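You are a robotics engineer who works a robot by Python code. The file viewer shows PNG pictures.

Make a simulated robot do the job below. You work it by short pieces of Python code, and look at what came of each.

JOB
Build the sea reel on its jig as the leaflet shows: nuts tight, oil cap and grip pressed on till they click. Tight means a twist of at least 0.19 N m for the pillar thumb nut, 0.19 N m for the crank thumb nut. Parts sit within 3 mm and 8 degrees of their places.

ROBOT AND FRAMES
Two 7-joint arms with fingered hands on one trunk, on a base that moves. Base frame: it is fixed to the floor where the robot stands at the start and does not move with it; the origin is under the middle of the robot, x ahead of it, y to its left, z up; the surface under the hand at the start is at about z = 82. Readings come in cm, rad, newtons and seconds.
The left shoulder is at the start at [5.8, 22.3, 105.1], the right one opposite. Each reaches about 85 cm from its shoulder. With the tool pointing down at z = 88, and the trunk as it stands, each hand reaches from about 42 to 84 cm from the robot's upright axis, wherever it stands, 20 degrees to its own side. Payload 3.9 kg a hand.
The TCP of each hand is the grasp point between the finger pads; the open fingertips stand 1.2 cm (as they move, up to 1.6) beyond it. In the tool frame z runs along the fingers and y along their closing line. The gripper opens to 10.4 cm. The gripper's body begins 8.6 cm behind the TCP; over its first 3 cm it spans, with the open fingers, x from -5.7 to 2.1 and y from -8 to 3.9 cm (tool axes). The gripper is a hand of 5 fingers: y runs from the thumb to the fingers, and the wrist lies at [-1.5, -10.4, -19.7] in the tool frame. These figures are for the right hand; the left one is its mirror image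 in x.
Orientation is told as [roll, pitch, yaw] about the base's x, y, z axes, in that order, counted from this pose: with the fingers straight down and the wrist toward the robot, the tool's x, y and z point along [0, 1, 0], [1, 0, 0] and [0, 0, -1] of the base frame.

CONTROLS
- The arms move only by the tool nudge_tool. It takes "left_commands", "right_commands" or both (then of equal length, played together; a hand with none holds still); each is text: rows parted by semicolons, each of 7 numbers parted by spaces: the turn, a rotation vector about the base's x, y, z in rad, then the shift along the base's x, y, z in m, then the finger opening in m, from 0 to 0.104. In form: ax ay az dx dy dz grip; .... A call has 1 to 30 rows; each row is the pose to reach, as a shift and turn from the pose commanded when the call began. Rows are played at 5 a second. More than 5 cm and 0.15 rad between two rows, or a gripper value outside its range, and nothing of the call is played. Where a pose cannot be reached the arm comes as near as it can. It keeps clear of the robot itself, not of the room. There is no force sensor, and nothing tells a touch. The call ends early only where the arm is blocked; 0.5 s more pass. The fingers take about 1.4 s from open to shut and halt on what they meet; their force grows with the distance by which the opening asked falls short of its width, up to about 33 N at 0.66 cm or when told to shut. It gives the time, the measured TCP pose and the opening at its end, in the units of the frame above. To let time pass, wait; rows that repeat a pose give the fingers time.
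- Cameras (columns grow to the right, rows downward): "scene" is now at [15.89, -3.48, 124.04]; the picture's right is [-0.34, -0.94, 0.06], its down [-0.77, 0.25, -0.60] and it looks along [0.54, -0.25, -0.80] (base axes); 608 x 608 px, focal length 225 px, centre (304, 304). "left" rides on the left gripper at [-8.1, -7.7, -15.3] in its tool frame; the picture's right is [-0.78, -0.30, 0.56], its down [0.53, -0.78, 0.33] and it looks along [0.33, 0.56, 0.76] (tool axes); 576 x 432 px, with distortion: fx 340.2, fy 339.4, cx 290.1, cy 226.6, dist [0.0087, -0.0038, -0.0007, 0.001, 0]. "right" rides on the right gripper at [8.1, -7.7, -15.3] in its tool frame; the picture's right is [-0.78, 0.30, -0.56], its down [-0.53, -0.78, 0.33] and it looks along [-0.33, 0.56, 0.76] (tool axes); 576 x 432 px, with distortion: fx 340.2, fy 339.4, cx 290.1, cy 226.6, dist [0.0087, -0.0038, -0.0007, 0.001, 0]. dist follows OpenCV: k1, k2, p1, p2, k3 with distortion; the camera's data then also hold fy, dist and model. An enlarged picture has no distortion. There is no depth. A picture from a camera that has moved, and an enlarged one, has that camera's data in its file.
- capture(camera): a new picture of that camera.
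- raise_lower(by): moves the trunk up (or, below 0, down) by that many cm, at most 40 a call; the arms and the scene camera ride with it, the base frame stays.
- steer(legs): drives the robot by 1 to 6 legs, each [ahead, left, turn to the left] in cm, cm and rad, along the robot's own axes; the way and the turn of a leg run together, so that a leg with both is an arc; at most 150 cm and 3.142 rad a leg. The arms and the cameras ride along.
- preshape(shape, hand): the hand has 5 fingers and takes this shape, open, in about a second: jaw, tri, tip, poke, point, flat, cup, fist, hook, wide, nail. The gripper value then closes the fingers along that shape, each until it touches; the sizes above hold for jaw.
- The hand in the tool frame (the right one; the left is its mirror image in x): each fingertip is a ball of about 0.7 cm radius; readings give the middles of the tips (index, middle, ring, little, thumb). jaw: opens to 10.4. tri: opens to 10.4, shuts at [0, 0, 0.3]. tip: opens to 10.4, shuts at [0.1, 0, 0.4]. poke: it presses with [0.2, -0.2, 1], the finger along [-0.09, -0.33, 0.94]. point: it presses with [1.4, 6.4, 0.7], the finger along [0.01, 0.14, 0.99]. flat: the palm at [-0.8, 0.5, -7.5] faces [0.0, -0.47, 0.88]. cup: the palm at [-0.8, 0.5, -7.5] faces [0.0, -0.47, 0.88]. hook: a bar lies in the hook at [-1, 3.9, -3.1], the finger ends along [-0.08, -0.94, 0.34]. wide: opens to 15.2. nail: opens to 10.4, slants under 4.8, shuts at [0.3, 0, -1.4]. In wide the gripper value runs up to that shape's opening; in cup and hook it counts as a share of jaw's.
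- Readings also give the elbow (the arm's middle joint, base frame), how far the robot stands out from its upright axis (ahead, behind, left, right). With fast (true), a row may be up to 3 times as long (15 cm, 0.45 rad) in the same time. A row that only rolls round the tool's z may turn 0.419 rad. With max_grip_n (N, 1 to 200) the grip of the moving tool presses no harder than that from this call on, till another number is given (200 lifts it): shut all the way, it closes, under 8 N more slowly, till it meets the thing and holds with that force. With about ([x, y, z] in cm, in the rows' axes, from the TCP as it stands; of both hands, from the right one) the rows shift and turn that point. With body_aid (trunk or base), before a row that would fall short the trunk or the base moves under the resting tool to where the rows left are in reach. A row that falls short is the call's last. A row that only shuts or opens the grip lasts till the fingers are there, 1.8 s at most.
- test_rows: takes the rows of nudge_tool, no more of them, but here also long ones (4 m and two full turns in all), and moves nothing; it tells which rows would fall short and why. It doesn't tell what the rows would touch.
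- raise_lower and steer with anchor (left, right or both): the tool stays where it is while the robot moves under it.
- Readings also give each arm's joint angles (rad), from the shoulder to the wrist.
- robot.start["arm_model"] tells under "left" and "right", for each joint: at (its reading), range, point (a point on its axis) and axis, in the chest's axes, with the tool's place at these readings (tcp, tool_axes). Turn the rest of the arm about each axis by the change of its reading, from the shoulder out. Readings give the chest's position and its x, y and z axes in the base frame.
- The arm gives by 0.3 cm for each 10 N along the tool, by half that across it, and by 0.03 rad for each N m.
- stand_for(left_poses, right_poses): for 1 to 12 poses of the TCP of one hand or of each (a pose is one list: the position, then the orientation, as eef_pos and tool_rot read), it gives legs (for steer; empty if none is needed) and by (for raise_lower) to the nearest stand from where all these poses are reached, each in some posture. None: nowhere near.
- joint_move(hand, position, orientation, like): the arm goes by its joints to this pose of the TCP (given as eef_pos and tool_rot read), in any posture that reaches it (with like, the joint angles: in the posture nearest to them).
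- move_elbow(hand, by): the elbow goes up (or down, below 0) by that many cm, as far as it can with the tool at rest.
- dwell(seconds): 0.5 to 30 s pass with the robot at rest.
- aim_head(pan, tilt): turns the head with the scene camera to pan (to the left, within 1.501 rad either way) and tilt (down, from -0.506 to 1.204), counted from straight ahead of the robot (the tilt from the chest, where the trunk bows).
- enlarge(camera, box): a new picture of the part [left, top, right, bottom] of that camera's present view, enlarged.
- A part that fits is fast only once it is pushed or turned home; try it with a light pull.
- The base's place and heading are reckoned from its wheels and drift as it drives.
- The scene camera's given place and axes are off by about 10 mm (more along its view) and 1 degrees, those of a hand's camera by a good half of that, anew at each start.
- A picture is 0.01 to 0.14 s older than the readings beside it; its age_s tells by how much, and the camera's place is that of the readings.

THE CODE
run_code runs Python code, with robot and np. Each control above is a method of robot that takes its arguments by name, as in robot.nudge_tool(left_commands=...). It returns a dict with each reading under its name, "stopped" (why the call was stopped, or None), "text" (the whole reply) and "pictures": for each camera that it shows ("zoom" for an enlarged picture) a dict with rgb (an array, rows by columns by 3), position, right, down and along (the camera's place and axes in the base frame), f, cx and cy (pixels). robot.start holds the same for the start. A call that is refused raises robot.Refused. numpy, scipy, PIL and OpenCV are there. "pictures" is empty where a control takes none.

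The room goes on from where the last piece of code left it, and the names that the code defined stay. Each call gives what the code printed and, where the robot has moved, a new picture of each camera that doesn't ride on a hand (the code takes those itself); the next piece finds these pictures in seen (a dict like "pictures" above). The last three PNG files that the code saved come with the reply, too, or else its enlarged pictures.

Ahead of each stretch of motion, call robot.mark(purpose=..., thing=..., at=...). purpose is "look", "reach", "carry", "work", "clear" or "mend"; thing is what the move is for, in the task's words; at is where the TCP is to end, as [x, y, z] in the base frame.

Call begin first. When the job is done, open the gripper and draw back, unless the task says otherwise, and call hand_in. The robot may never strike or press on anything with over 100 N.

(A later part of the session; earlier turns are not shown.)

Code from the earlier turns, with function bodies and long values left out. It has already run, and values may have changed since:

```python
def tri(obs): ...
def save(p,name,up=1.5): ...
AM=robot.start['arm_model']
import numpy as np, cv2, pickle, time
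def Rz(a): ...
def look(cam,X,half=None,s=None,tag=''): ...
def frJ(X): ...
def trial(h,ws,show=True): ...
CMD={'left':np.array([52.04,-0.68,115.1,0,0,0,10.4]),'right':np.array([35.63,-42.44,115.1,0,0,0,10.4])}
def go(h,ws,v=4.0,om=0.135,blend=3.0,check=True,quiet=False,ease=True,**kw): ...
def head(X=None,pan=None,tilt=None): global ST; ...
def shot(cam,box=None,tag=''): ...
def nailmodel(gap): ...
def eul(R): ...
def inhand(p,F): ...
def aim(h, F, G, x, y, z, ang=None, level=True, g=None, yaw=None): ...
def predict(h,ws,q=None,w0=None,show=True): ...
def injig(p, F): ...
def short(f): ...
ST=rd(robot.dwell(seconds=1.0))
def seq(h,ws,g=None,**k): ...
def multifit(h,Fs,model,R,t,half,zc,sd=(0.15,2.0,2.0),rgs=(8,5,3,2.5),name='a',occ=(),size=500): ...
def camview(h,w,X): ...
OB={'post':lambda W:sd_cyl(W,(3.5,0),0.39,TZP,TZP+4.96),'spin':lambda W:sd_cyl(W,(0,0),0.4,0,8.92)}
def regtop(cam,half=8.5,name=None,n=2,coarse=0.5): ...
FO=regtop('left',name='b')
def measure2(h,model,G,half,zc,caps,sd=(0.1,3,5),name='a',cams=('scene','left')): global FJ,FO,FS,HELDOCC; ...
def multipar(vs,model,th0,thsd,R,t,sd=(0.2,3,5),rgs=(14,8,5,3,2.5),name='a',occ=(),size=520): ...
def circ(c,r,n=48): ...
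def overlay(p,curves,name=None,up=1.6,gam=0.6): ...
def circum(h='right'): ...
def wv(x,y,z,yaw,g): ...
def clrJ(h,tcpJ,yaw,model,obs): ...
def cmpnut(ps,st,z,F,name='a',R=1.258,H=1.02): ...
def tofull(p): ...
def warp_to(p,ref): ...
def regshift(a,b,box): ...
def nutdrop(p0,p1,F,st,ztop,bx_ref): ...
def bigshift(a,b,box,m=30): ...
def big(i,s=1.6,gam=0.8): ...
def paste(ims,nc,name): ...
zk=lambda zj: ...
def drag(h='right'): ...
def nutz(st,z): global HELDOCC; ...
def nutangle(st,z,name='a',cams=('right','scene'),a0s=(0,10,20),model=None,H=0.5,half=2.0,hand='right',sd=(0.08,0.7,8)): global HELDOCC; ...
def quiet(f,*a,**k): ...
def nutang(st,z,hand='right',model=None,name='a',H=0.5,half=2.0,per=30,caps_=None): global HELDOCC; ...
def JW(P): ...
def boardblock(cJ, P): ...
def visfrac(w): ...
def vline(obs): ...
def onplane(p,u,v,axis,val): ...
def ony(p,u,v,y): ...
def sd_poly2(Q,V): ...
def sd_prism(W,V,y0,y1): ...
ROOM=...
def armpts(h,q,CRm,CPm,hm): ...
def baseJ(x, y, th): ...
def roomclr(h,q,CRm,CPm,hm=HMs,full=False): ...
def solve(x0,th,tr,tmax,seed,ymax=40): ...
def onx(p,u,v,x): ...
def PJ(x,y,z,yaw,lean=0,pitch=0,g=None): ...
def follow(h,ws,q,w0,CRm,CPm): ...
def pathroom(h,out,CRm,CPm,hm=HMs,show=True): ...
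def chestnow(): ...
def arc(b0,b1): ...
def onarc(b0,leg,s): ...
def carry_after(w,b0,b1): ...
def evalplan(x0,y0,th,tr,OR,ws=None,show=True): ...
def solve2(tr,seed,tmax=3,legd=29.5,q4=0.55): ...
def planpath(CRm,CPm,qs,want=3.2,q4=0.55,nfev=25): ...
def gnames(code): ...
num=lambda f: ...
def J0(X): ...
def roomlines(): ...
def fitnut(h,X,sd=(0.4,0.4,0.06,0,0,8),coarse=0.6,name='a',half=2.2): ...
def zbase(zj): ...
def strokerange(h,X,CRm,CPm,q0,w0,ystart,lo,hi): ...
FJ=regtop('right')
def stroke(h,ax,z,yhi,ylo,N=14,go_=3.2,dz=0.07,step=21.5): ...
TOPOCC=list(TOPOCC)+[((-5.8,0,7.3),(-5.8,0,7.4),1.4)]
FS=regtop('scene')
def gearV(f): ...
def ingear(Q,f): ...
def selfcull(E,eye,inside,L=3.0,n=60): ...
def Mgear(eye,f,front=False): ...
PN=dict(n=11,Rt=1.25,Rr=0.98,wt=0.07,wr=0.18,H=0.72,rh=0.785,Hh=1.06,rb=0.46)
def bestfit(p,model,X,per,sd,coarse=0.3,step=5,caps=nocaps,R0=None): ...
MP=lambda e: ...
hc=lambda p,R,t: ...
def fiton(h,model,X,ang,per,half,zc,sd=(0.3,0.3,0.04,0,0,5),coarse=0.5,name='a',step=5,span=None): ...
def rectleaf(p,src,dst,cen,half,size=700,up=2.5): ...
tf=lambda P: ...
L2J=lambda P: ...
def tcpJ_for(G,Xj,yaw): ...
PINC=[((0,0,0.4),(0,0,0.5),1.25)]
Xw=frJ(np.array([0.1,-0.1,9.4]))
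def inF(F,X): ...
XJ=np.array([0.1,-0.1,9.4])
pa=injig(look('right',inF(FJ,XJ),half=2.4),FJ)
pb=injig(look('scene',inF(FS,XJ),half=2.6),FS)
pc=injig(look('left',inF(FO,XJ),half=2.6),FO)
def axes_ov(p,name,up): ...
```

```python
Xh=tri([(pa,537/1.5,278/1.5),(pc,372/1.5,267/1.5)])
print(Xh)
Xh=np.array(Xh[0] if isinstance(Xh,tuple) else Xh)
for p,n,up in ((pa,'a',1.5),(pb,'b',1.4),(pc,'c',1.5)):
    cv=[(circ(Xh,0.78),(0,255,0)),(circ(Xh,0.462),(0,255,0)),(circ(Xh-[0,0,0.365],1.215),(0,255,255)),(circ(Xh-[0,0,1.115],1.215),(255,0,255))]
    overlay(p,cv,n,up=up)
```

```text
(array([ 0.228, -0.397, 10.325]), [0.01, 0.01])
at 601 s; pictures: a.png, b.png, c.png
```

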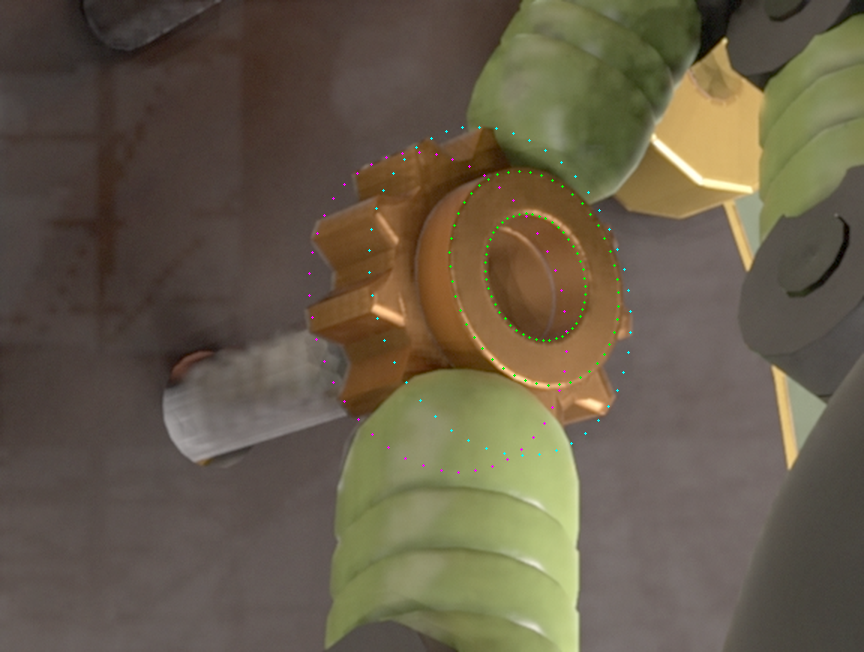

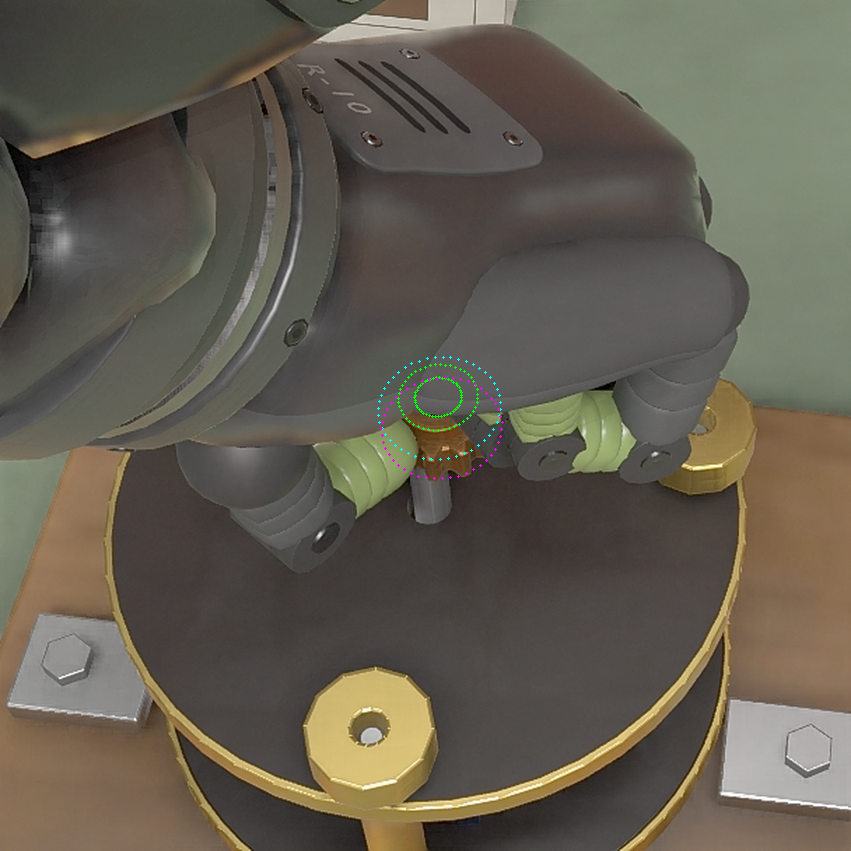

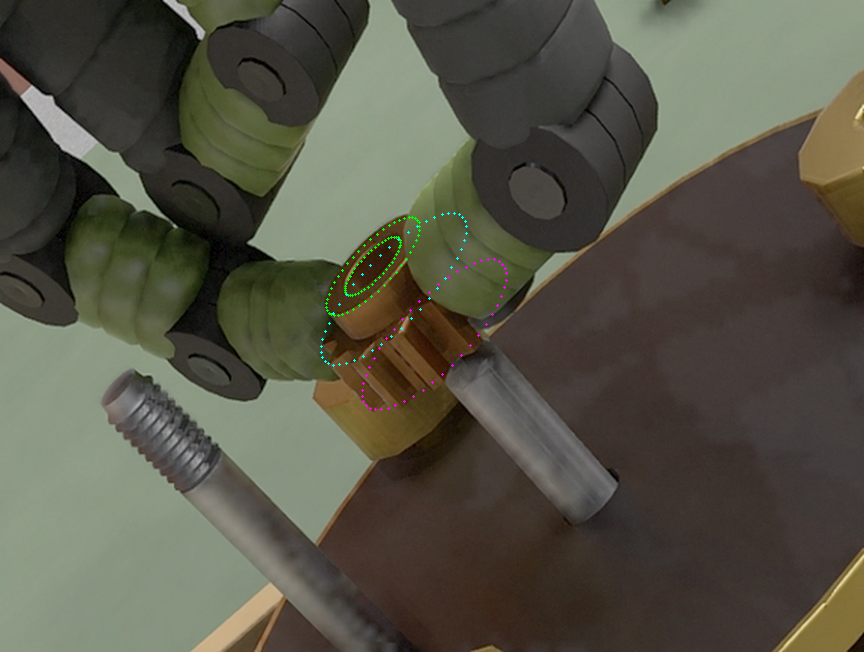

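```python
print(short(multipar)[:1500])
Rj0=Rz(np.radians(-45.5))
th0=dict(PN)
try:
    Fm=multipar([pa,pb,pc],lambda eye,f: selfcull(Mgear(eye,f),eye,lambda W: np.zeros(len(W),bool)) if False else Mgear(eye,f,True),th0,dict(Rt=0.05,Rr=0.05,H=0.1,Hh=0.1,rh=0.03,rb=0.03),Rj0,np.array([0.228,-0.397,9.21]),sd=(0.1,3,5),rgs=(8,5,3,2.5),name='a',occ=TOPOCC)
    print({k:(np.round(v,3) if not isinstance(v,(list,dict)) else v) for k,v in Fm.items() if k in('t','th','f','q','sd')})
except Exception as e:
    import traceback; traceback.print_exc()
print(short(MP)[:600])
```

```text
list + NULL thsd call1 =>keys; np .array + NULL|self keys get_iter k swap L0 swap get_iter for_iter =>k; th0 k [] list_append jump_backward end_for pop_top swap =>k; float call2 =>th; np .r_ np .ones + NULL|self 3 call1 sd 0 [] * np .radians + NULL|self sd 1 [] call1 L1 2 * np .radians + NULL|self max + NULL sd 2 [] 0.001 call2 call1 keys get_iter k swap L0 swap get_iter for_iter =>k, thsd; k [] list_append jump_backward end_for pop_top swap =>k; L4 [] =>sc; np .zeros + NULL|self len + NULL sc call1 call1 =>x; R t L2 <fn> make_function set_function_attribute closure =>pose; keys th th0 L3 <fn> make_function set_function_attribute closure =>par; model par L2 <fn> make_function set_function_attribute closure =>pts; rgs get_iter extended_arg for_iter =>rg; L0 =>data; vs get_iter extended_arg for_iter =>p; pose x call1 unpack_sequence =>Rr; =>tt; camRt + NULL p call1 1 [] =>tc; tc tt - Rr @ =>eye; pts x eye call2 unpack_sequence =>P; =>T; P Rr .T @ tt + =>Wp; occluded + NULL tc Wp handcaps + NULL p 'left' call2 handcaps + NULL p 'right' call2 + occ get_iter a b r swap L0 swap get_iter for_iter unpack_sequence =>a; =>b; =>r; np .array + NULL|self a float call2 np .array + NULL|self b float call2 r L3 list_append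 jump_backward end_for pop_top swap =>r; =>b; =>a; + call3 =>oc; proj + NULL p Wp call2 =>uv; p 'rgb' [] .shape None 2 binary_slice unpack_sequence =>H_; =>Wd; np .where + NULL|self oc unary_invert uv None None : 0 L2 [] 4 > & uv None None : 0 L2 [] Wd 5 - < & uv None None 
t [ 0.22 -0.4   9.16] rpy [ -0.6  -0.4 -46.5] q [('right', 0.5, 144), ('scene', 0.61, 41), ('left', 0.28, 108)] sd [0.01 0.01 0.01 0.35 0.35 0.28]
{'Rt': 1.22, 'Rr': 0.985, 'H': 0.792, 'Hh': 1.195, 'rh': 0.8, 'rb': 0.475}
{'t': array([ 0.22 , -0.398,  9.164]), 'q': [('right', 0.5, 144), ('scene', 0.61, 41), ('left', 0.28, 108)], 'sd': array([0.006, 0.008, 0.011, 0.351, 0.349, 0.282])}
Mgear + NULL e PN call2 RET;
at 601 s; pictures: a.png
```

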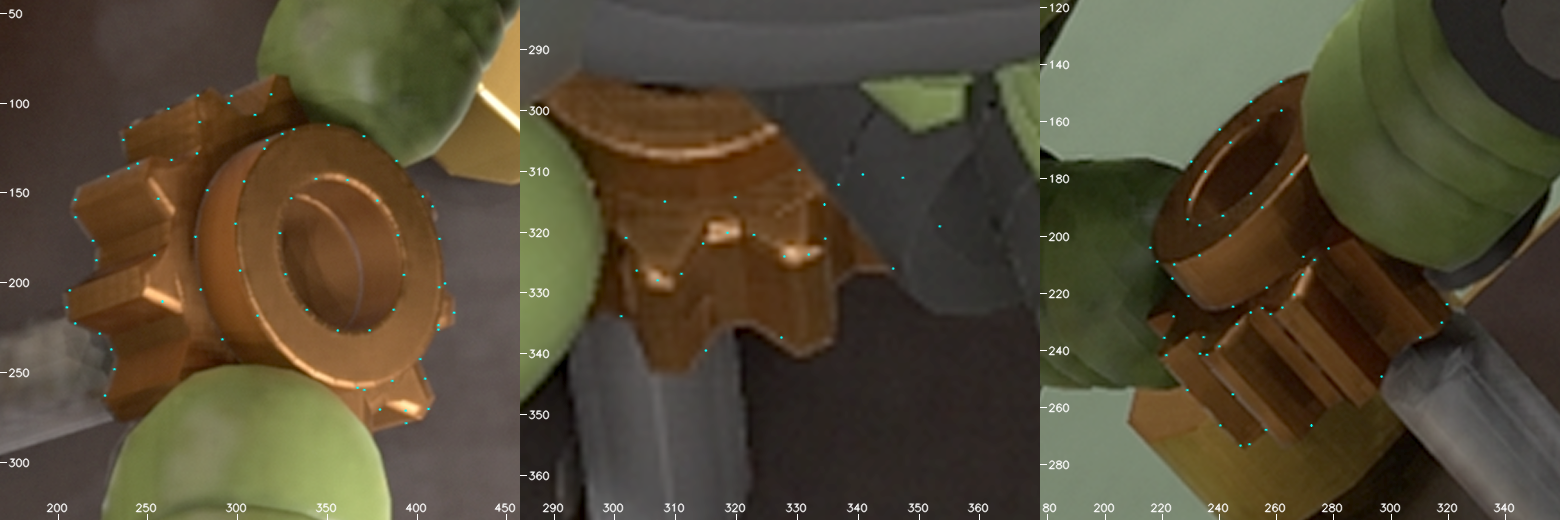

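```python
PN.update(dict(Rt=1.22,Rr=0.985,H=0.795,Hh=1.195,rh=0.8,rb=0.475))
Gq=inhand(pa,Fm); print(Gq[1].round(2))
print(short(aim)[:1800])
```

```text
[ 0.31 -0.06 -0.6 ]
toolRt + NULL F 'views' [] 0 [] call1 unpack_sequence =>Rt, tt; F 'cmd' [] =>c, Rt; G 0 [] @ =>Rp; level to_bool if_false Rp None None : 2 L2 [] =>zc; np .cross + NULL|self zc, F 'R' [] None None : 2 L2 [] call2 =>ax; Rot .from_rotvec + NULL|self ax, level True is_op if_false 1 jump_forward level * call1 .as_matrix + NULL|self call0 =>dR; jump_forward np .eye + NULL|self 3 call1 =>dR; eul + NULL F 'R' [] .T dR @ Rp @ call1 2 [] =>cur; ang if_not_none 0 jump_forward ang cur - 180 + 360 % 180 - =>d; yaw if_none yaw, c 3 [] - =>d; Rz + NULL np .radians + NULL|self d call1 call1 dR @ =>dR; F 'R' [] np .array + NULL|self x, y z L3 float call2 @ F 't' [] + dR Rt @ G 1 [] @ - =>td; wfromR + NULL dR Rof + NULL c call1 @ c 3 [] d + call2 unpack_sequence =>y_; =>l; =>pt; P_ + NULL c None 3 binary_slice td + tt - y_ l g pt call5 RET;
at 601 s; pictures: none, as the robot has not moved
```

```python
h='right'
w=aim(h,FJ,Gq,0,0,9.12,ang=-45.7,g=0)
print(np.round(w,2), CMD[h])
robot.mark(purpose='carry',thing='pinion',at=[float(v) for v in w[:3]])
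seq(h,[w,w])
Gq,Fq=measure2(h,MP,Gq,2.2,0.6,PINC,sd=(0.06,2,3))
print(Fq['t'].round(2),eul(Fq['R']).round(1))
```

```text
[ 35.45  -7.28  94.29 -53.16  -0.03  -0.01   0.  ] [ 35.552  -7.72   94.337 -53.998  -0.659  -0.32    0.   ]
right t 601.3 at [ 35.51  -7.5   94.28 -52.65  -0.46   0.11   1.48] err [ 0.06 -0.22 -0.01  0.5  -0.42  0.13] q [ 2.3  -0.02 -1.84  2.    1.81 -1.7   2.76] elbow [ 32. -27. 127.]
t [35.75 -7.41 85.69] rpy [ -0.3  -0.1 -15. ] q (0.28, 533, 544) sd [0.01 0.01 0.02 0.08 0.1  0.13]
t [35.88 -7.29 85.7 ] rpy [ -0.2  -0.6 -14.8] q (0.27, 528, 533) sd [0.02 0.01 0.04 0.09 0.09 0.09]
t [35.78 -7.56 85.62] rpy [ -0.2  -0.1 -15. ] q (0.47, 740, 756) sd [0.01 0.03 0.01 0.05 0.05 0.08]
hand only: part in jig [ 0.   -0.03  9.11] [ -0.3   0.3 -45.7]
t [ 0.   -0.05  9.09] rpy [ -0.5   0.3 -45.9] q [('right', 0.51, 120), ('scene', 0.75, 22), ('left', 0.29, 91)] sd [0.01 0.01 0.01 0.33 0.36 0.32]
   in hand [ 0.29 -0.04 -0.58] shift [-0.02  0.02  0.02] turned [ 0.  -0.2  0.2]
[ 0.   -0.05  9.09] [ -0.5   0.3 -45.9]
at 601 s; pictures: scene, a.png
```

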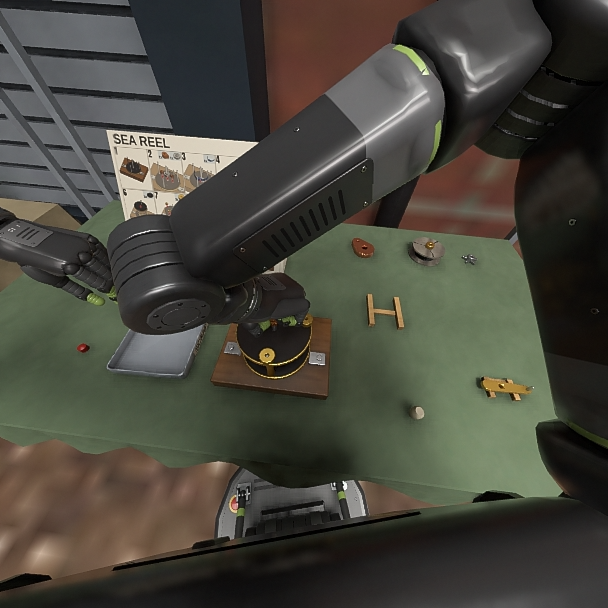

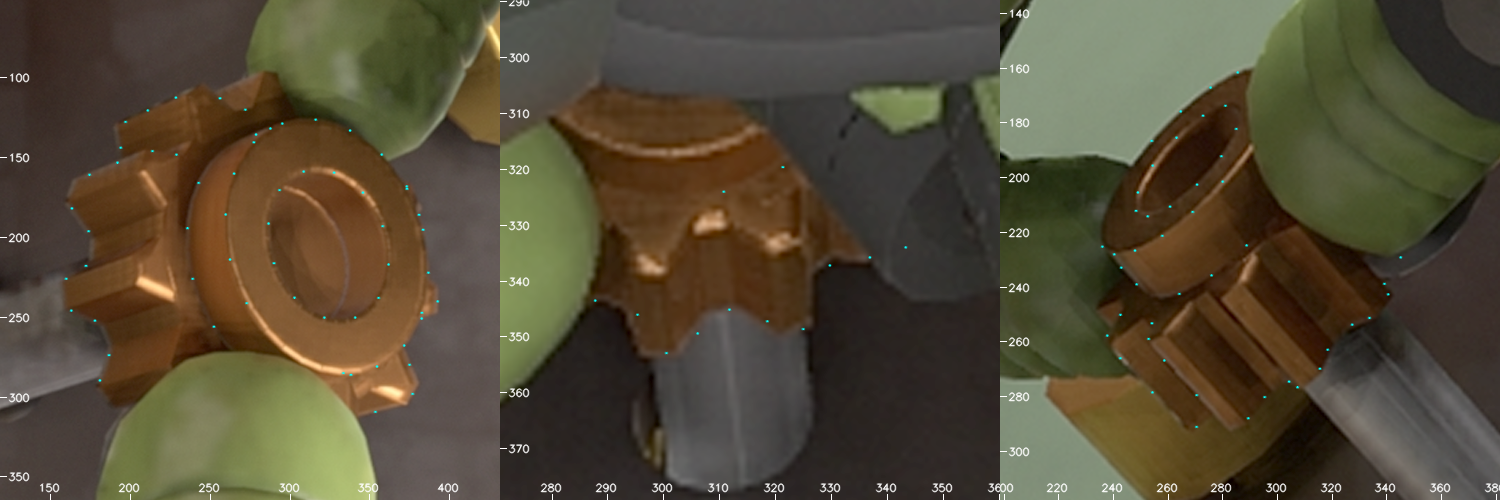

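```python
print(short(clrJ)[:700]); print(short(tcpJ_for)[:500]); print(OB.keys() if isinstance(OB,dict) else len(OB))
for zb in (7.3,7.15,7.0,6.85,6.7,6.5):
    tj=tcpJ_for(Gq,np.array([0,-0.03,zb]),CMD['right'][3])
    print(zb,np.round(tj,2),[clrJ('right',tj,CMD['right'][3],nailmodel(g),OB) for g in (1.5,2.9)])
```

```text
Rz + NULL JA unary_negative call1 Rof + NULL wv + NULL 0 0 0 yaw 0 call5 call1 @ =>RJ; clr + NULL h np .array + NULL|self tcpJ float call2 RJ, model obs call5 RET;
Rz + NULL JA unary_negative call1 Rof + NULL wv + NULL 0 0 0 yaw 0 call5 call1 @ =>RJ; np .array + NULL|self Xj call1 RJ, G 1 [] @ - RJ L2 RET;
dict_keys(['post', 'spin', 'nL', 'nR', 'nF'])
Traceback (most recent call last):
  File "code337", line 4, in <module>
    print(zb,np.round(tj,2),[clrJ('right',tj,CMD['right'][3],nailmodel(g),OB) for g in (1.5,2.9)])
             ~~~~~~~~^^^^^^
ValueError: setting an array element with a sequence. The requested array has an inhomogeneous shape after 2 dimensions. The detected shape was (2, 3) + inhomogeneous part.
at 601 s; pictures: none, as the robot has not moved
```

```python
for zb in (7.3,7.15,7.0,6.85,6.7,6.5):
    tj,RJ_=tcpJ_for(Gq,np.array([0,-0.03,zb]),CMD['right'][3])
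    print(zb,np.round(tj,2),[clrJ('right',tj,CMD['right'][3],nailmodel(g),OB) for g in (1.5,2.9)])
```

```text
7.3 [-0.15 -0.28  6.72] [[(0.27, 'spin:3'), (1.02, 'post:1'), (1.57, 'nR:6'), (1.68, 'nF:4'), (3.64, 'nL:3')], [(0.45, 'spin:7'), (1.13, 'post:0'), (1.48, 'nR:1'), (1.59, 'nF:4'), (3.64, 'nL:3')]]
7.15 [-0.15 -0.28  6.57] [[(0.27, 'spin:3'), (1.0, 'post:2'), (1.45, 'nR:6'), (1.62, 'nF:4'), (3.63, 'nL:3')], [(0.34, 'spin:7'), (1.13, 'post:0'), (1.41, 'nR:1'), (1.52, 'nF:4'), (3.63, 'nL:3')]]
7.0 [-0.15 -0.28  6.42] [[(0.25, 'spin:7'), (0.95, 'post:2'), (1.32, 'nR:6'), (1.56, 'nF:4'), (3.62, 'nL:3')], [(0.25, 'spin:7'), (1.11, 'post:2'), (1.32, 'nR:6'), (1.46, 'nF:4'), (3.63, 'nL:3')]]
6.85 [-0.15 -0.28  6.27] [[(0.18, 'spin:7'), (0.91, 'post:2'), (1.2, 'nR:6'), (1.51, 'nF:4'), (3.62, 'nL:3')], [(0.18, 'spin:7'), (1.05, 'post:2'), (1.2, 'nR:6'), (1.41, 'nF:4'), (3.62, 'nL:3')]]
6.7 [-0.15 -0.28  6.12] [[(0.12, 'spin:7'), (0.87, 'post:2'), (1.08, 'nR:6'), (1.47, 'nF:4'), (3.62, 'nL:3')], [(0.12, 'spin:7'), (0.99, 'post:2'), (1.08, 'nR:6'), (1.37, 'nF:4'), (3.62, 'nL:3')]]
6.5 [-0.15 -0.28  5.92] [[(0.08, 'spin:7'), (0.79, 'post:2'), (0.94, 'nR:6'), (1.43, 'nF:4'), (3.62, 'nL:3')], [(0.08, 'spin:7'), (0.92, 'post:2'), (0.94, 'nR:6'), (1.33, 'nF:4'), (3.62, 'nL:3')]]
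at 601 s; pictures: none, as the robot has not moved
```

```python
w1=aim(h,FJ,Gq,0,-0.02,8.85,g=0); w2=aim(h,FJ,Gq,0,-0.02,8.6,g=0); w3=aim(h,FJ,Gq,0,-0.02,8.35,g=0)
robot.mark(purpose='carry',thing='pinion',at=[float(v) for v in w3[:3]])
seq(h,[w1,w2,w3])
Gq,Fq=measure2(h,MP,Gq,2.2,0.6,PINC,sd=(0.06,2,3))
print(Fq['t'].round(2),eul(Fq['R']).round(1))
```

```text
right t 602.2 at [ 35.54  -7.64  93.59 -52.77  -0.11  -0.52   1.47] err [ 0.08 -0.39  0.05  0.39 -0.51 -0.15] q [ 2.26 -0.03 -1.84  2.    1.78 -1.72  2.79] elbow [ 33. -27. 126.]
t [35.8  -7.47 85.63] rpy [ -0.3  -0.1 -15.1] q (0.25, 479, 515) sd [0.01 0.01 0.02 0.08 0.11 0.15]
t [35.88 -7.29 85.7 ] rpy [ -0.3  -0.6 -14.7] q (0.26, 508, 520) sd [0.02 0.01 0.04 0.09 0.09 0.09]
t [35.77 -7.56 85.62] rpy [ -0.2  -0.2 -15. ] q (0.44, 700, 704) sd [0.01 0.03 0.01 0.05 0.05 0.08]
hand only: part in jig [ 0.02 -0.03  8.4 ] [  0.1  -0.3 -46. ]
t [ 0.01 -0.01  8.43] rpy [  0.6  -0.7 -44.7] q [('right', 0.6, 124), ('scene', 0.44, 14), ('left', 0.47, 102)] sd [0.01 0.01 0.01 0.32 0.35 0.33]
   in hand [ 0.3  -0.06 -0.61] shift [ 0.01 -0.02 -0.03] turned [-0.5  0.5 -1.3]
[ 0.01 -0.01  8.43] [  0.6  -0.7 -44.7]
at 602 s; pictures: scene, a.png
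```

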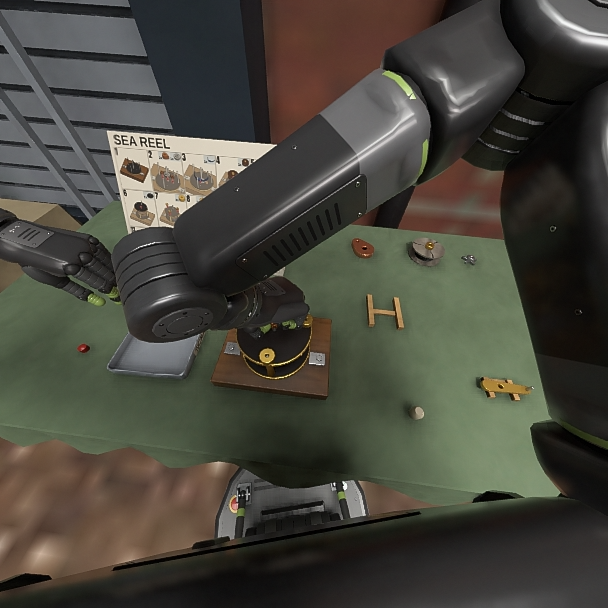

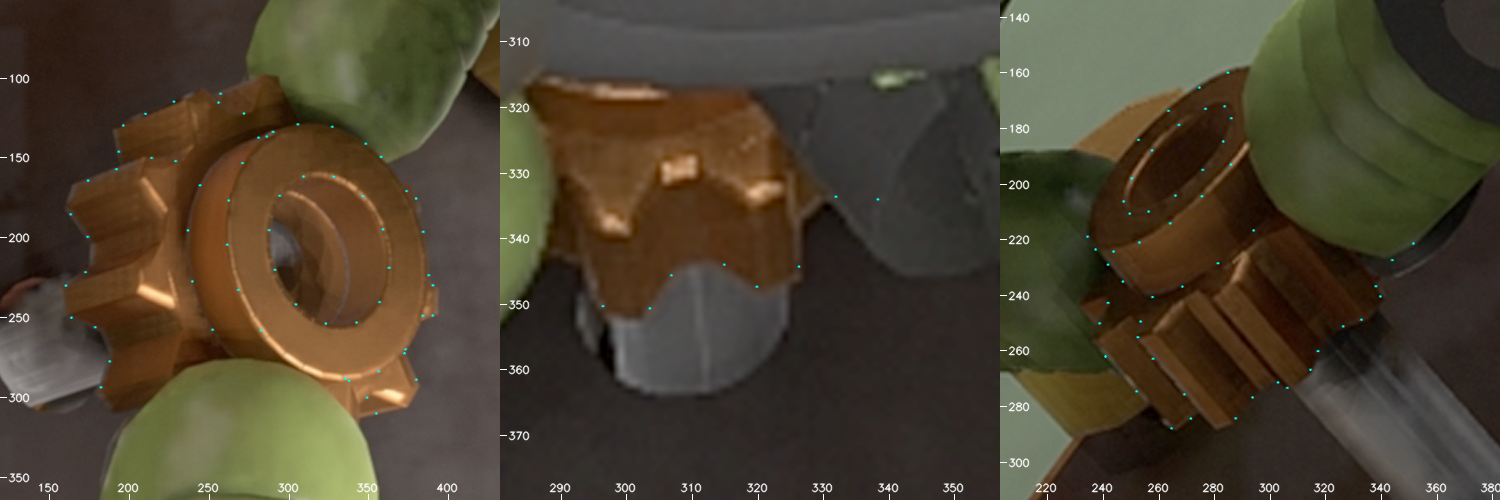

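```python
ws=[aim(h,FJ,Gq,0,-0.02,z,g=0) for z in (7.95,7.5,7.15,6.95)]
robot.mark(purpose='carry',thing='pinion',at=[float(v) for v in ws[-1][:3]])
seq(h,ws)
Gq,Fq=measure2(h,MP,Gq,2.2,0.6,PINC,sd=(0.06,2,3))
print(Fq['t'].round(2),eul(Fq['R']).round(1))
```

```text
right t 603.3 at [ 35.53  -7.49  92.13 -52.77  -0.69   0.34   1.47] err [ 0.09 -0.23  0.06  0.39 -0.54 -0.1 ] q [ 2.2  -0.03 -1.84  2.01  1.74 -1.73  2.8 ] elbow [ 34. -27. 124.]
t [35.74 -7.32 85.68] rpy [ -0.2  -0.  -14.9] q (0.24, 443, 486) sd [0.01 0.01 0.02 0.08 0.1  0.18]
t [35.87 -7.28 85.7 ] rpy [ -0.3  -0.6 -14.7] q (0.26, 509, 523) sd [0.02 0.01 0.04 0.09 0.09 0.09]
t [35.76 -7.52 85.62] rpy [ -0.2  -0.2 -15.1] q (0.28, 665, 671) sd [0.01 0.03 0.01 0.05 0.05 0.08]
hand only: part in jig [ 0.02 -0.01  6.94] [  0.   -0.1 -44.8]
t [ 0.02 -0.02  6.92] rpy [  0.2  -0.3 -45.2] q [('right', 0.6, 121), ('scene', 0.75, 17), ('left', 0.5, 100)] sd [0.01 0.01 0.01 0.38 0.36 0.35]
   in hand [ 0.29 -0.05 -0.59] shift [-0.01  0.01  0.02] turned [-0.3  0.2  0.4]
[ 0.02 -0.02  6.92] [  0.2  -0.3 -45.2]
at 603 s; pictures: scene, a.png
```

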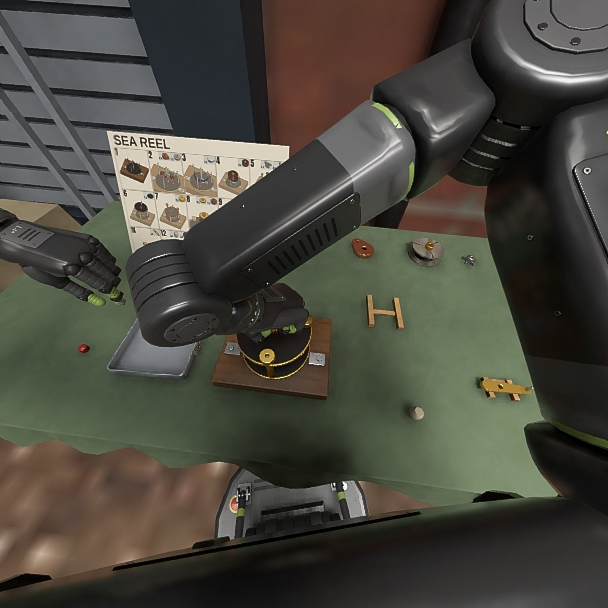

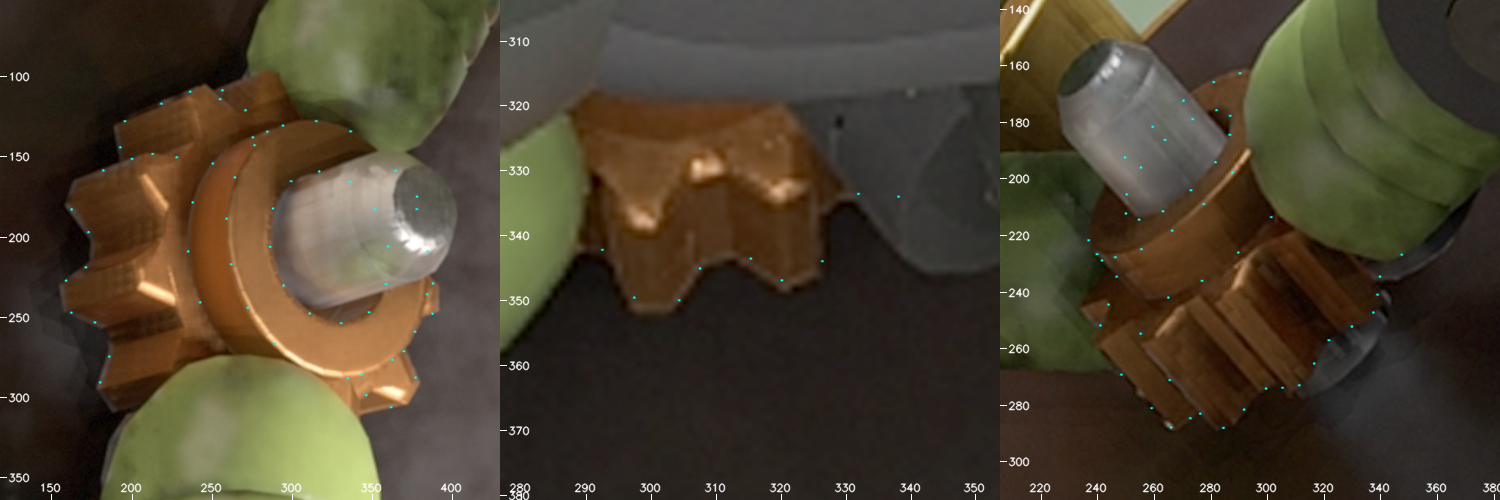

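```python
wa=aim(h,FJ,Gq,0,-0.02,6.65,g=0)
robot.mark(purpose='carry',thing='pinion',at=[float(v) for v in wa[:3]])
seq(h,[wa])
robot.mark(purpose='clear',thing='pinion',at=[float(wa[0]),float(wa[1]),float(wa[2]+5.5)])
wb=wa.copy(); wb[6]=3.0
ups=[]
for dz in (0.8,2.0,3.6,5.5):
    u_=wb.copy(); u_[2]+=dz; ups.append(u_)
seq(h,[wb]+ups)
FJ=regtop('right'); FS=regtop('scene'); FO=regtop('left')
G_,Fp=multifit('right',{'right':FJ,'scene':FS,'left':FO},MP,Rz(np.radians(-45)),np.array([0,0,6.45]),2.4,0.6,sd=(0.1,2,8),occ=TOPOCC+[((0,0,7.6),(0,0,8.6),0.42)])
```

```text
right t 603.8 at [ 35.49  -7.5   91.79 -52.77  -0.63   0.4    1.47] err [ 0.08 -0.25 -0.01  0.39 -0.34 -0.41] q [ 2.2  -0.03 -1.85  2.01  1.74 -1.73  2.81] elbow [ 34. -27. 124.]
right t 606.1 at [ 35.42  -7.49  97.33 -52.71  -0.23   0.74   3.02] err [ 0.01 -0.24  0.03  0.45  0.07 -0.06] q [ 2.34  0.01 -1.79  1.98  1.86 -1.74  2.71] elbow [ 32. -28. 128.]
t [35.8  -7.39 85.69] rpy [ -0.3  -0.1 -15. ] q (0.26, 579, 602) sd [0.01 0.01 0.01 0.08 0.09 0.13]
t [35.92 -7.29 85.67] rpy [ -0.2  -0.5 -14.7] q (0.26, 576, 582) sd [0.02 0.01 0.04 0.09 0.09 0.09]
t [35.82 -7.53 85.6 ] rpy [ -0.2  -0.1 -15.1] q (0.3, 764, 771) sd [0.01 0.03 0.01 0.04 0.05 0.08]
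t [-0.   -0.03  6.45] rpy [  0.    0.6 -44.9] q [('right', 0.54, 159), ('scene', 0.57, 155), ('left', 0.6, 137)] sd [0.   0.01 0.01 0.33 0.27 0.23]
at 606 s; pictures: scene, a.png
```

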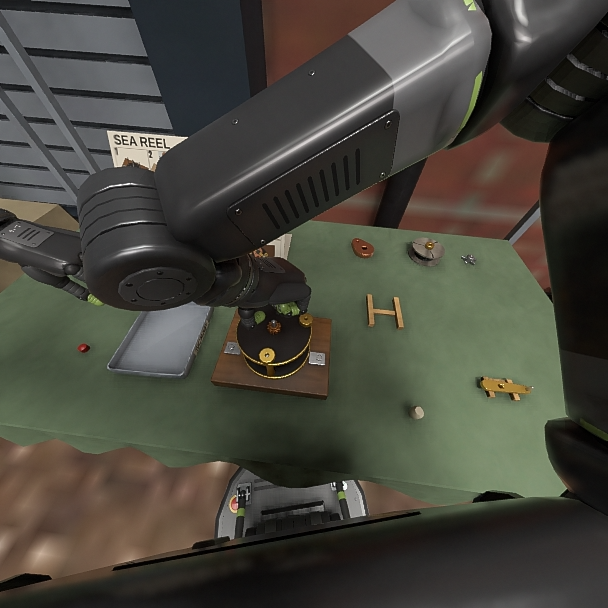

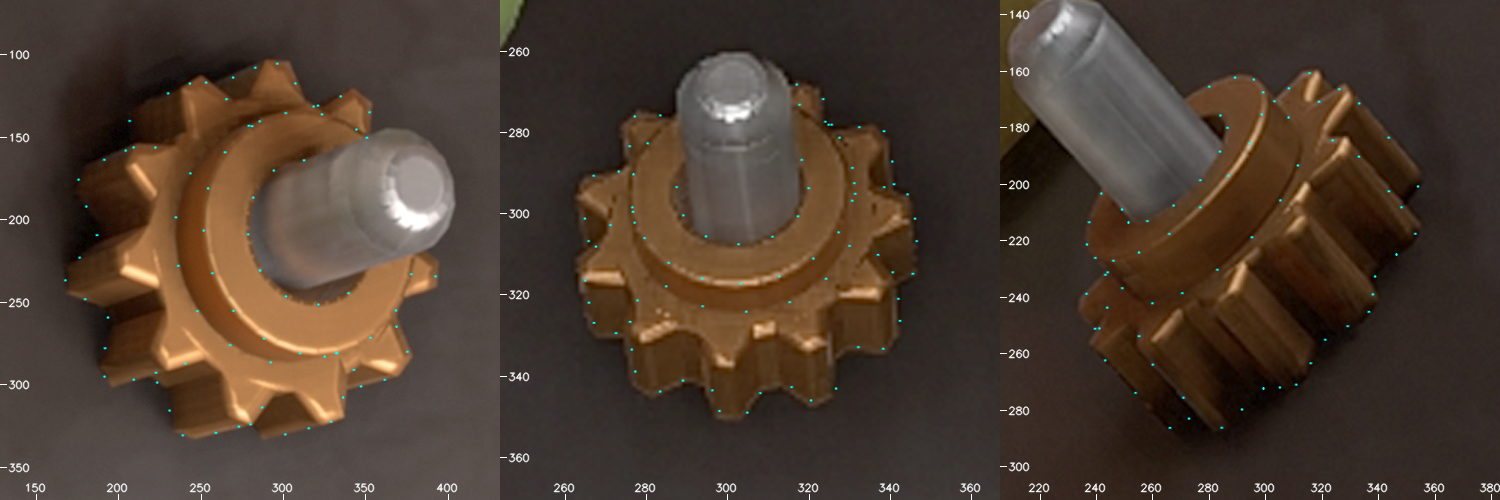

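```python
PINA=-44.9
TOPOCC=TOPOCC+[((0,0,6.9),(0,0,7.0),1.15)]
print(short(head)[:900])
print(ST['head pan, tilt'])
for yaw in (-120,-90,-60,-30,0,30,60,90,130,160):
    w=wv(18,-68.8,90,yaw,4)
    w0=wv(30,-22,100,yaw if abs(yaw)<61 else np.sign(yaw)*60,3)
    try: print(yaw, trial('right',[w0,w],show=False)[1])
    except Exception as e: print(yaw,'ERR',str(e)[:200])
```

```text
X if_none np .array + NULL|self ST 'chest axes' [] call1 .T =>C; np .array + NULL|self ST 'chest position' [] call1 C L0 (6, 0, 21) list_extend @ + =>o, C; .T np .array + NULL|self X call1 o - @ =>d; np .arctan2 + NULL|self d 1 [] d 0 [] call2 =>pan; np .arctan2 + NULL|self d 2 [] unary_negative np .hypot + NULL|self d 0 [] d 1 [] call2 call2 =>tilt; robot .aim_head + NULL|self float + NULL np .clip + NULL|self pan -1.5 1.5 call3 call1 float + NULL np .clip + NULL|self tilt -0.5 1.2 call3 call1 ('pan', 'tilt') call_kw =>r; rd + NULL r call1 =>ST; return_const None
[-0.127, 0.801]
-120 right hand would fall short: row 6, 7, 8, 9, 10, 11, 12, 13, 14, 15, 16, 17 (row 6: joint 4 at its end (1 is at the shoulder); short by 1.8 cm and 0.035 rad; another posture of the arm reaches the last pose; with body_aid the robot looks for a place from which the rows are in reach)
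-90 right hand would fall short: row 6, 7, 8, 9, 10, 11, 12, 13, 14, 15, 16, 17 (row 6: joint 4 at its end (1 is at the shoulder); short by 2.6 cm and 0.017 rad; another posture of the arm reaches the last pose; with body_aid the robot looks for a place from which the rows are in reach)
-60 right hand would fall short: row 6, 7, 8, 9, 10, 11, 12, 13, 14, 15, 16, 17 (row 6: joint 4 at its end (1 is at the shoulder); short by 3.2 cm and 0.0 rad; another posture of the arm reaches the last pose; with body_aid the robot looks for a place from which the rows are in reach)
-30 right hand would fall short: row 4, 5, 6, 7, 8, 9, 10, 11, 12, 13, 14, 15, 16, 17 (row 4: joint 4 at its end (1 is at the shoulder); short by 1.3 cm and 0.035 rad; another posture of the arm reaches the last pose; with body_aid the robot looks for a place from which the rows are in reach)
0 right hand would fall short: row 5, 6, 7, 8, 9, 10, 11, 12, 13, 14, 15, 16, 17, 18, 19, 20 (row 5: joint 4 at its end (1 is at the shoulder); short by 0.3 cm and 0.017 rad; another posture of the arm reaches the last pose; with body_aid the robot looks for a place from which the rows are in reach)
30 right hand would fall short: row 7, 8, 9, 10, 11, 12, 13, 14, 15, 16, 17, 18, 19, 20, 21, 22, 23, 24 (row 7: joint 4 at its end (1 is at the shoulder); short by 0.8 cm and 0.07 rad; another posture of the arm reaches the last pose; with body_aid the robot looks for a place from which the rows are in reach)
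60 right hand would fall short: row 8, 9, 10, 11, 12, 13, 14, 15, 16, 17, 18, 19, 20, 21, 22, 23, 24, 25, 26, 27 (row 8: joint 4 at its end (1 is at the shoulder); short by 0.6 cm and 0.07 rad; another posture of the arm reaches the last pose; with body_aid the robot looks for a place from which the rows are in reach)
90 right hand would fall short: row 8, 9, 10, 11, 12, 13, 14, 15, 16, 17, 18, 19, 20, 21, 22, 23, 24, 25, 26, 27 (row 8: joint 4 at its end (1 is at the shoulder); short by 0.6 cm and 0.07 rad; another posture of the arm reaches the last pose; with body_aid the robot looks for a place from which the rows are in reach)
130 right hand would fall short: row 8, 9, 10, 11, 12, 13, 14, 15, 16, 17, 18, 19, 20, 21, 22, 23, 24, 25, 26, 27 (row 8: joint 4 at its end (1 is at the shoulder); short by 0.6 cm and 0.07 rad; another posture of the arm reaches the last pose; with body_aid the robot looks for a place from which the rows are in reach)
160 right hand would fall short: row 8, 9, 10, 11, 12, 13, 14, 15, 16, 17, 18, 19, 20, 21, 22, 23, 24, 25, 26, 27, 28 (row 8: joint 4 at its end (1 is at the shoulder); short by 0.5 cm and 0.052 rad; another posture of the arm reaches the last pose; with body_aid the robot looks for a place from which the rows are in reach)
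at 606 s; pictures: scene
```

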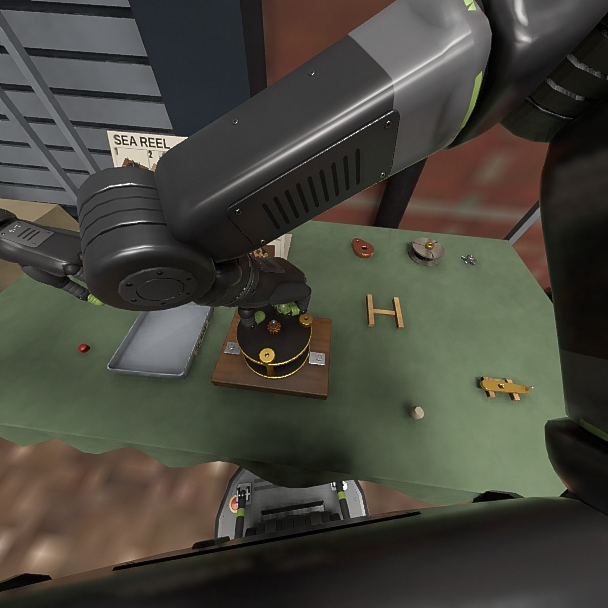

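```python
for f in (follow,predict,pathroom,roomclr,trial,go,camview):
    print(f.__name__, short(f)[:2600]); print()
print(ROOM.keys())
for k,v in ROOM.items(): print(k, short(v)[:200] if callable(v) else v)
```

```text
follow L0 =>out; dense + NULL h, ws 1.5 0.06 2.0 False w0 call7 get_iter for_iter =>w; ik + NULL h, CRm .T w None 3 binary_slice CPm - @ CRm .T Rof + NULL w call1 @ q 30 0.03 call6 unpack_sequence =>q, ok; out .append + NULL|self w, q .copy + NULL|self call0 ok L3 call1 pop_top jump_backward end_for pop_top out RET;

predict np .array + NULL|self q if_not_none ST h '_joint angles' + [] jump_forward q call1 =>q; np .array + NULL|self ST 'chest axes' [] call1 .T =>C; np .array + NULL|self ST 'chest position' [] call1 =>c; L0 =>out; dense + NULL h, ws 2.5 0.09 3 False w0 call7 get_iter for_iter =>w; ik + NULL h, C .T w None 3 binary_slice c - @ C .T Rof + NULL w call1 @ q 30 0.03 call6 unpack_sequence =>q, ok; fk + NULL h, q True call3 2 [] C .T @ c + =>P, out; .append + NULL|self P 3 [] q .copy + NULL|self call0 ok, P 5 [] L4 call1 pop_top jump_backward end_for pop_top min + NULL out <fn> make_function ('key',) call_kw =>lo; show to_bool if_false print + NULL h 'ok' all + NULL <fn> make_function out get_iter call0 call1 'lowest elbow' lo 0 [] .round + NULL|self call0 'end q' q .round + NULL|self 2 call1 'end elbow' out -1 [] 0 [] .round + NULL|self call0 call9 pop_top out RET;

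pathroom build_map =>best; out get_iter for_iter unpack_sequence =>w, q; =>ok; roomclr + NULL h, q CRm, CPm hm True call6 unpack_sequence =>o; pop_top =>_; o .items + NULL|self call0 get_iter for_iter unpack_sequence =>k, v; k, best contains_op if_true v 0 [] best, k [] 0 [] bool(<) if_true jump_backward v 0 [] v 1 [] toJ + NULL w None 3 binary_slice call1 .round + NULL|self 0 call1 .tolist + NULL|self call0 L3 best, k store_subscr jump_backward end_for pop_top jump_backward end_for pop_top show to_bool if_false print + NULL 'ok' all + NULL <fn> make_function out get_iter call0 call1 'end q' out -1 [] 1 [] .round + NULL|self 2 call1 call4 pop_top best .items + NULL|self call0 get_iter k v swap L0 swap get_iter for_iter unpack_sequence =>k, v; print + NULL '   ' k, v call3 list_append jump_backward end_for pop_top pop_top =>k; =>v; best RET; swap pop_top swap =>v; =>k; reraise

roomclr armpts + NULL h, q CRm, CPm hm call5 unpack_sequence =>W, r; =>nm, p; =>R; toJ + NULL W call1 =>WJ; build_map =>out; ROOM .items + NULL|self call0 get_iter for_iter unpack_sequence =>k, f; f WJ call1 r - =>d; k ('table', 'foot') contains_op if_false d np .where + NULL|self np .linalg .norm + NULL|self W, p - 1 ('axis',) call_kw 4.6 < 2.0 0 call3 + =>d; full to_bool if_false round + NULL float + NULL d .min + NULL|self call0 call1 1 call2 nm, d .argmin + NULL|self call0 [] L2 jump_forward d out, k store_subscr jump_backward end_for pop_top out, p R L3 RET;

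trial dense + NULL h, ws 4 0.135 False ('v', 'om', 'ease') call_kw =>W; len + NULL W call1 30 bool(>) if_false len + NULL W call1 28 / =>f; dense + NULL h, ws 4 f * 0.135 f * False ('v', 'om', 'ease') call_kw None 30 binary_slice =>W; robot .test_rows () build_map h '_commands' + rowtext + NULL h, W call2 build_map dict_merge call_function_ex =>r, r; 'text' [] .split + NULL|self '\n' h + ' fingertips' + call1 0 [] =>t; show to_bool if_false print + NULL t, t .startswith + NULL|self 'every' call1 to_bool if_false '' jump_forward '(of %d)' len + NULL W call1 % call2 pop_top t .startswith + NULL|self 'every' call1 t, W L3 RET;

go dense + NULL h, ws v, om blend, ease call6 =>W; check to_bool if_false len + NULL W call1 30 bool(<=) if_false W jump_forward np .unique + NULL|self np .linspace + NULL|self 0 len + NULL W call1 1 - 30 call3 .round + NULL|self call0 .astype + NULL|self int call1 call1 get_iter i swap L0 swap get_iter for_iter =>i, W; i [] list_append jump_backward end_for pop_top swap =>i; =>Wt; robot .test_rows () build_map h '_commands' + rowtext + NULL h, Wt call2 build_map dict_merge call_function_ex 'text' [] =>t; t .startswith + NULL|self 'every' call1 to_bool if_true RuntimeError + NULL t call1 raise_varargs play + NULL h, W L2 build_map kw dict_merge call_function_ex =>r; quiet to_bool if_true stat + NULL h True call2 pop_top r RET; swap pop_top swap =>i; reraise

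camview Rof + NULL w call1 =>R, R; MOUNT h [] 0 [] @ =>Rc, w; None 3 binary_slice R MOUNT h [] 1 [] @ + =>tc; np .atleast_2d + NULL|self X call1 tc - Rc @ =>Pc; np .round + NULL|self np .c_ 290 340 Pc None None : 0 L2 [] * Pc None None : 2 L2 [] / + 227 340 Pc None None : 1 L2 [] * Pc None None : 2 L2 [] / + np .linalg .norm + NULL|self Pc 1 ('axis',) call_kw L3 [] call1 tc .round + NULL|self call0 L2 RET;

dict_keys(['board', 'prop', 'foot', 'wall', 'poleN', 'poleF', 'table', 'poleR'])
board sd_prism + NULL W L0 ((22.4, 82), (23.4, 82), (38.6, 108.4), (37.6, 108.9)) list_extend 2.7 EY call4 RET;
prop sd_prism + NULL W L0 ((23, 82), (40.9, 82), (34.7, 103)) list_extend 11 37.3 call4 RET;
foot sd_prism + NULL W L0 ((22.6, 81), (41.9, 81), (41.9, 82.3), (22.6, 82.3)) list_extend 2.7 EY call4 RET;
wall 60.2 W None None : 0 L2 [] - RET;
poleN np .hypot + NULL|self W None None : 0 L2 [] 14 + W None None : 1 L2 [] 75.2 - call2 2.0 - RET;
poleF np .hypot + NULL|self W None None : 0 L2 [] 50 - W None None : 1 L2 [] 74 - call2 2.5 - RET;
table W None None : 2 L2 [] 82.0 - RET;
poleR np .hypot + NULL|self W None None : 0 L2 [] 13.4 + W None None : 1 L2 [] 75.6 + call2 2.5 - RET;
at 606 s; pictures: none, as the robot has not moved
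```

```python
robot.mark(purpose='look',thing='big gear',at=[float(v) for v in CMD['right'][:3]])
head([28,-55,82])
print(ST['head pan, tilt'])
p0=shot('scene'); save(p0,'a',1.4)
p1=look('scene',np.array([18,-68.8,83]),half=6); save(p1,'b',1.4)
print([ (j['range']) for j in (AM['right']['joints'] if 'joints' in AM['right'] else [])], AM['right'].keys())
```

```text
[-1.1, 0.7]
[] dict_keys(['at', 'range', 'point', 'axis', 'slides', 'tcp', 'tool_axes', 'ax', 'pt', 'rg'])
at 608 s; pictures: scene, a.png, b.png
```

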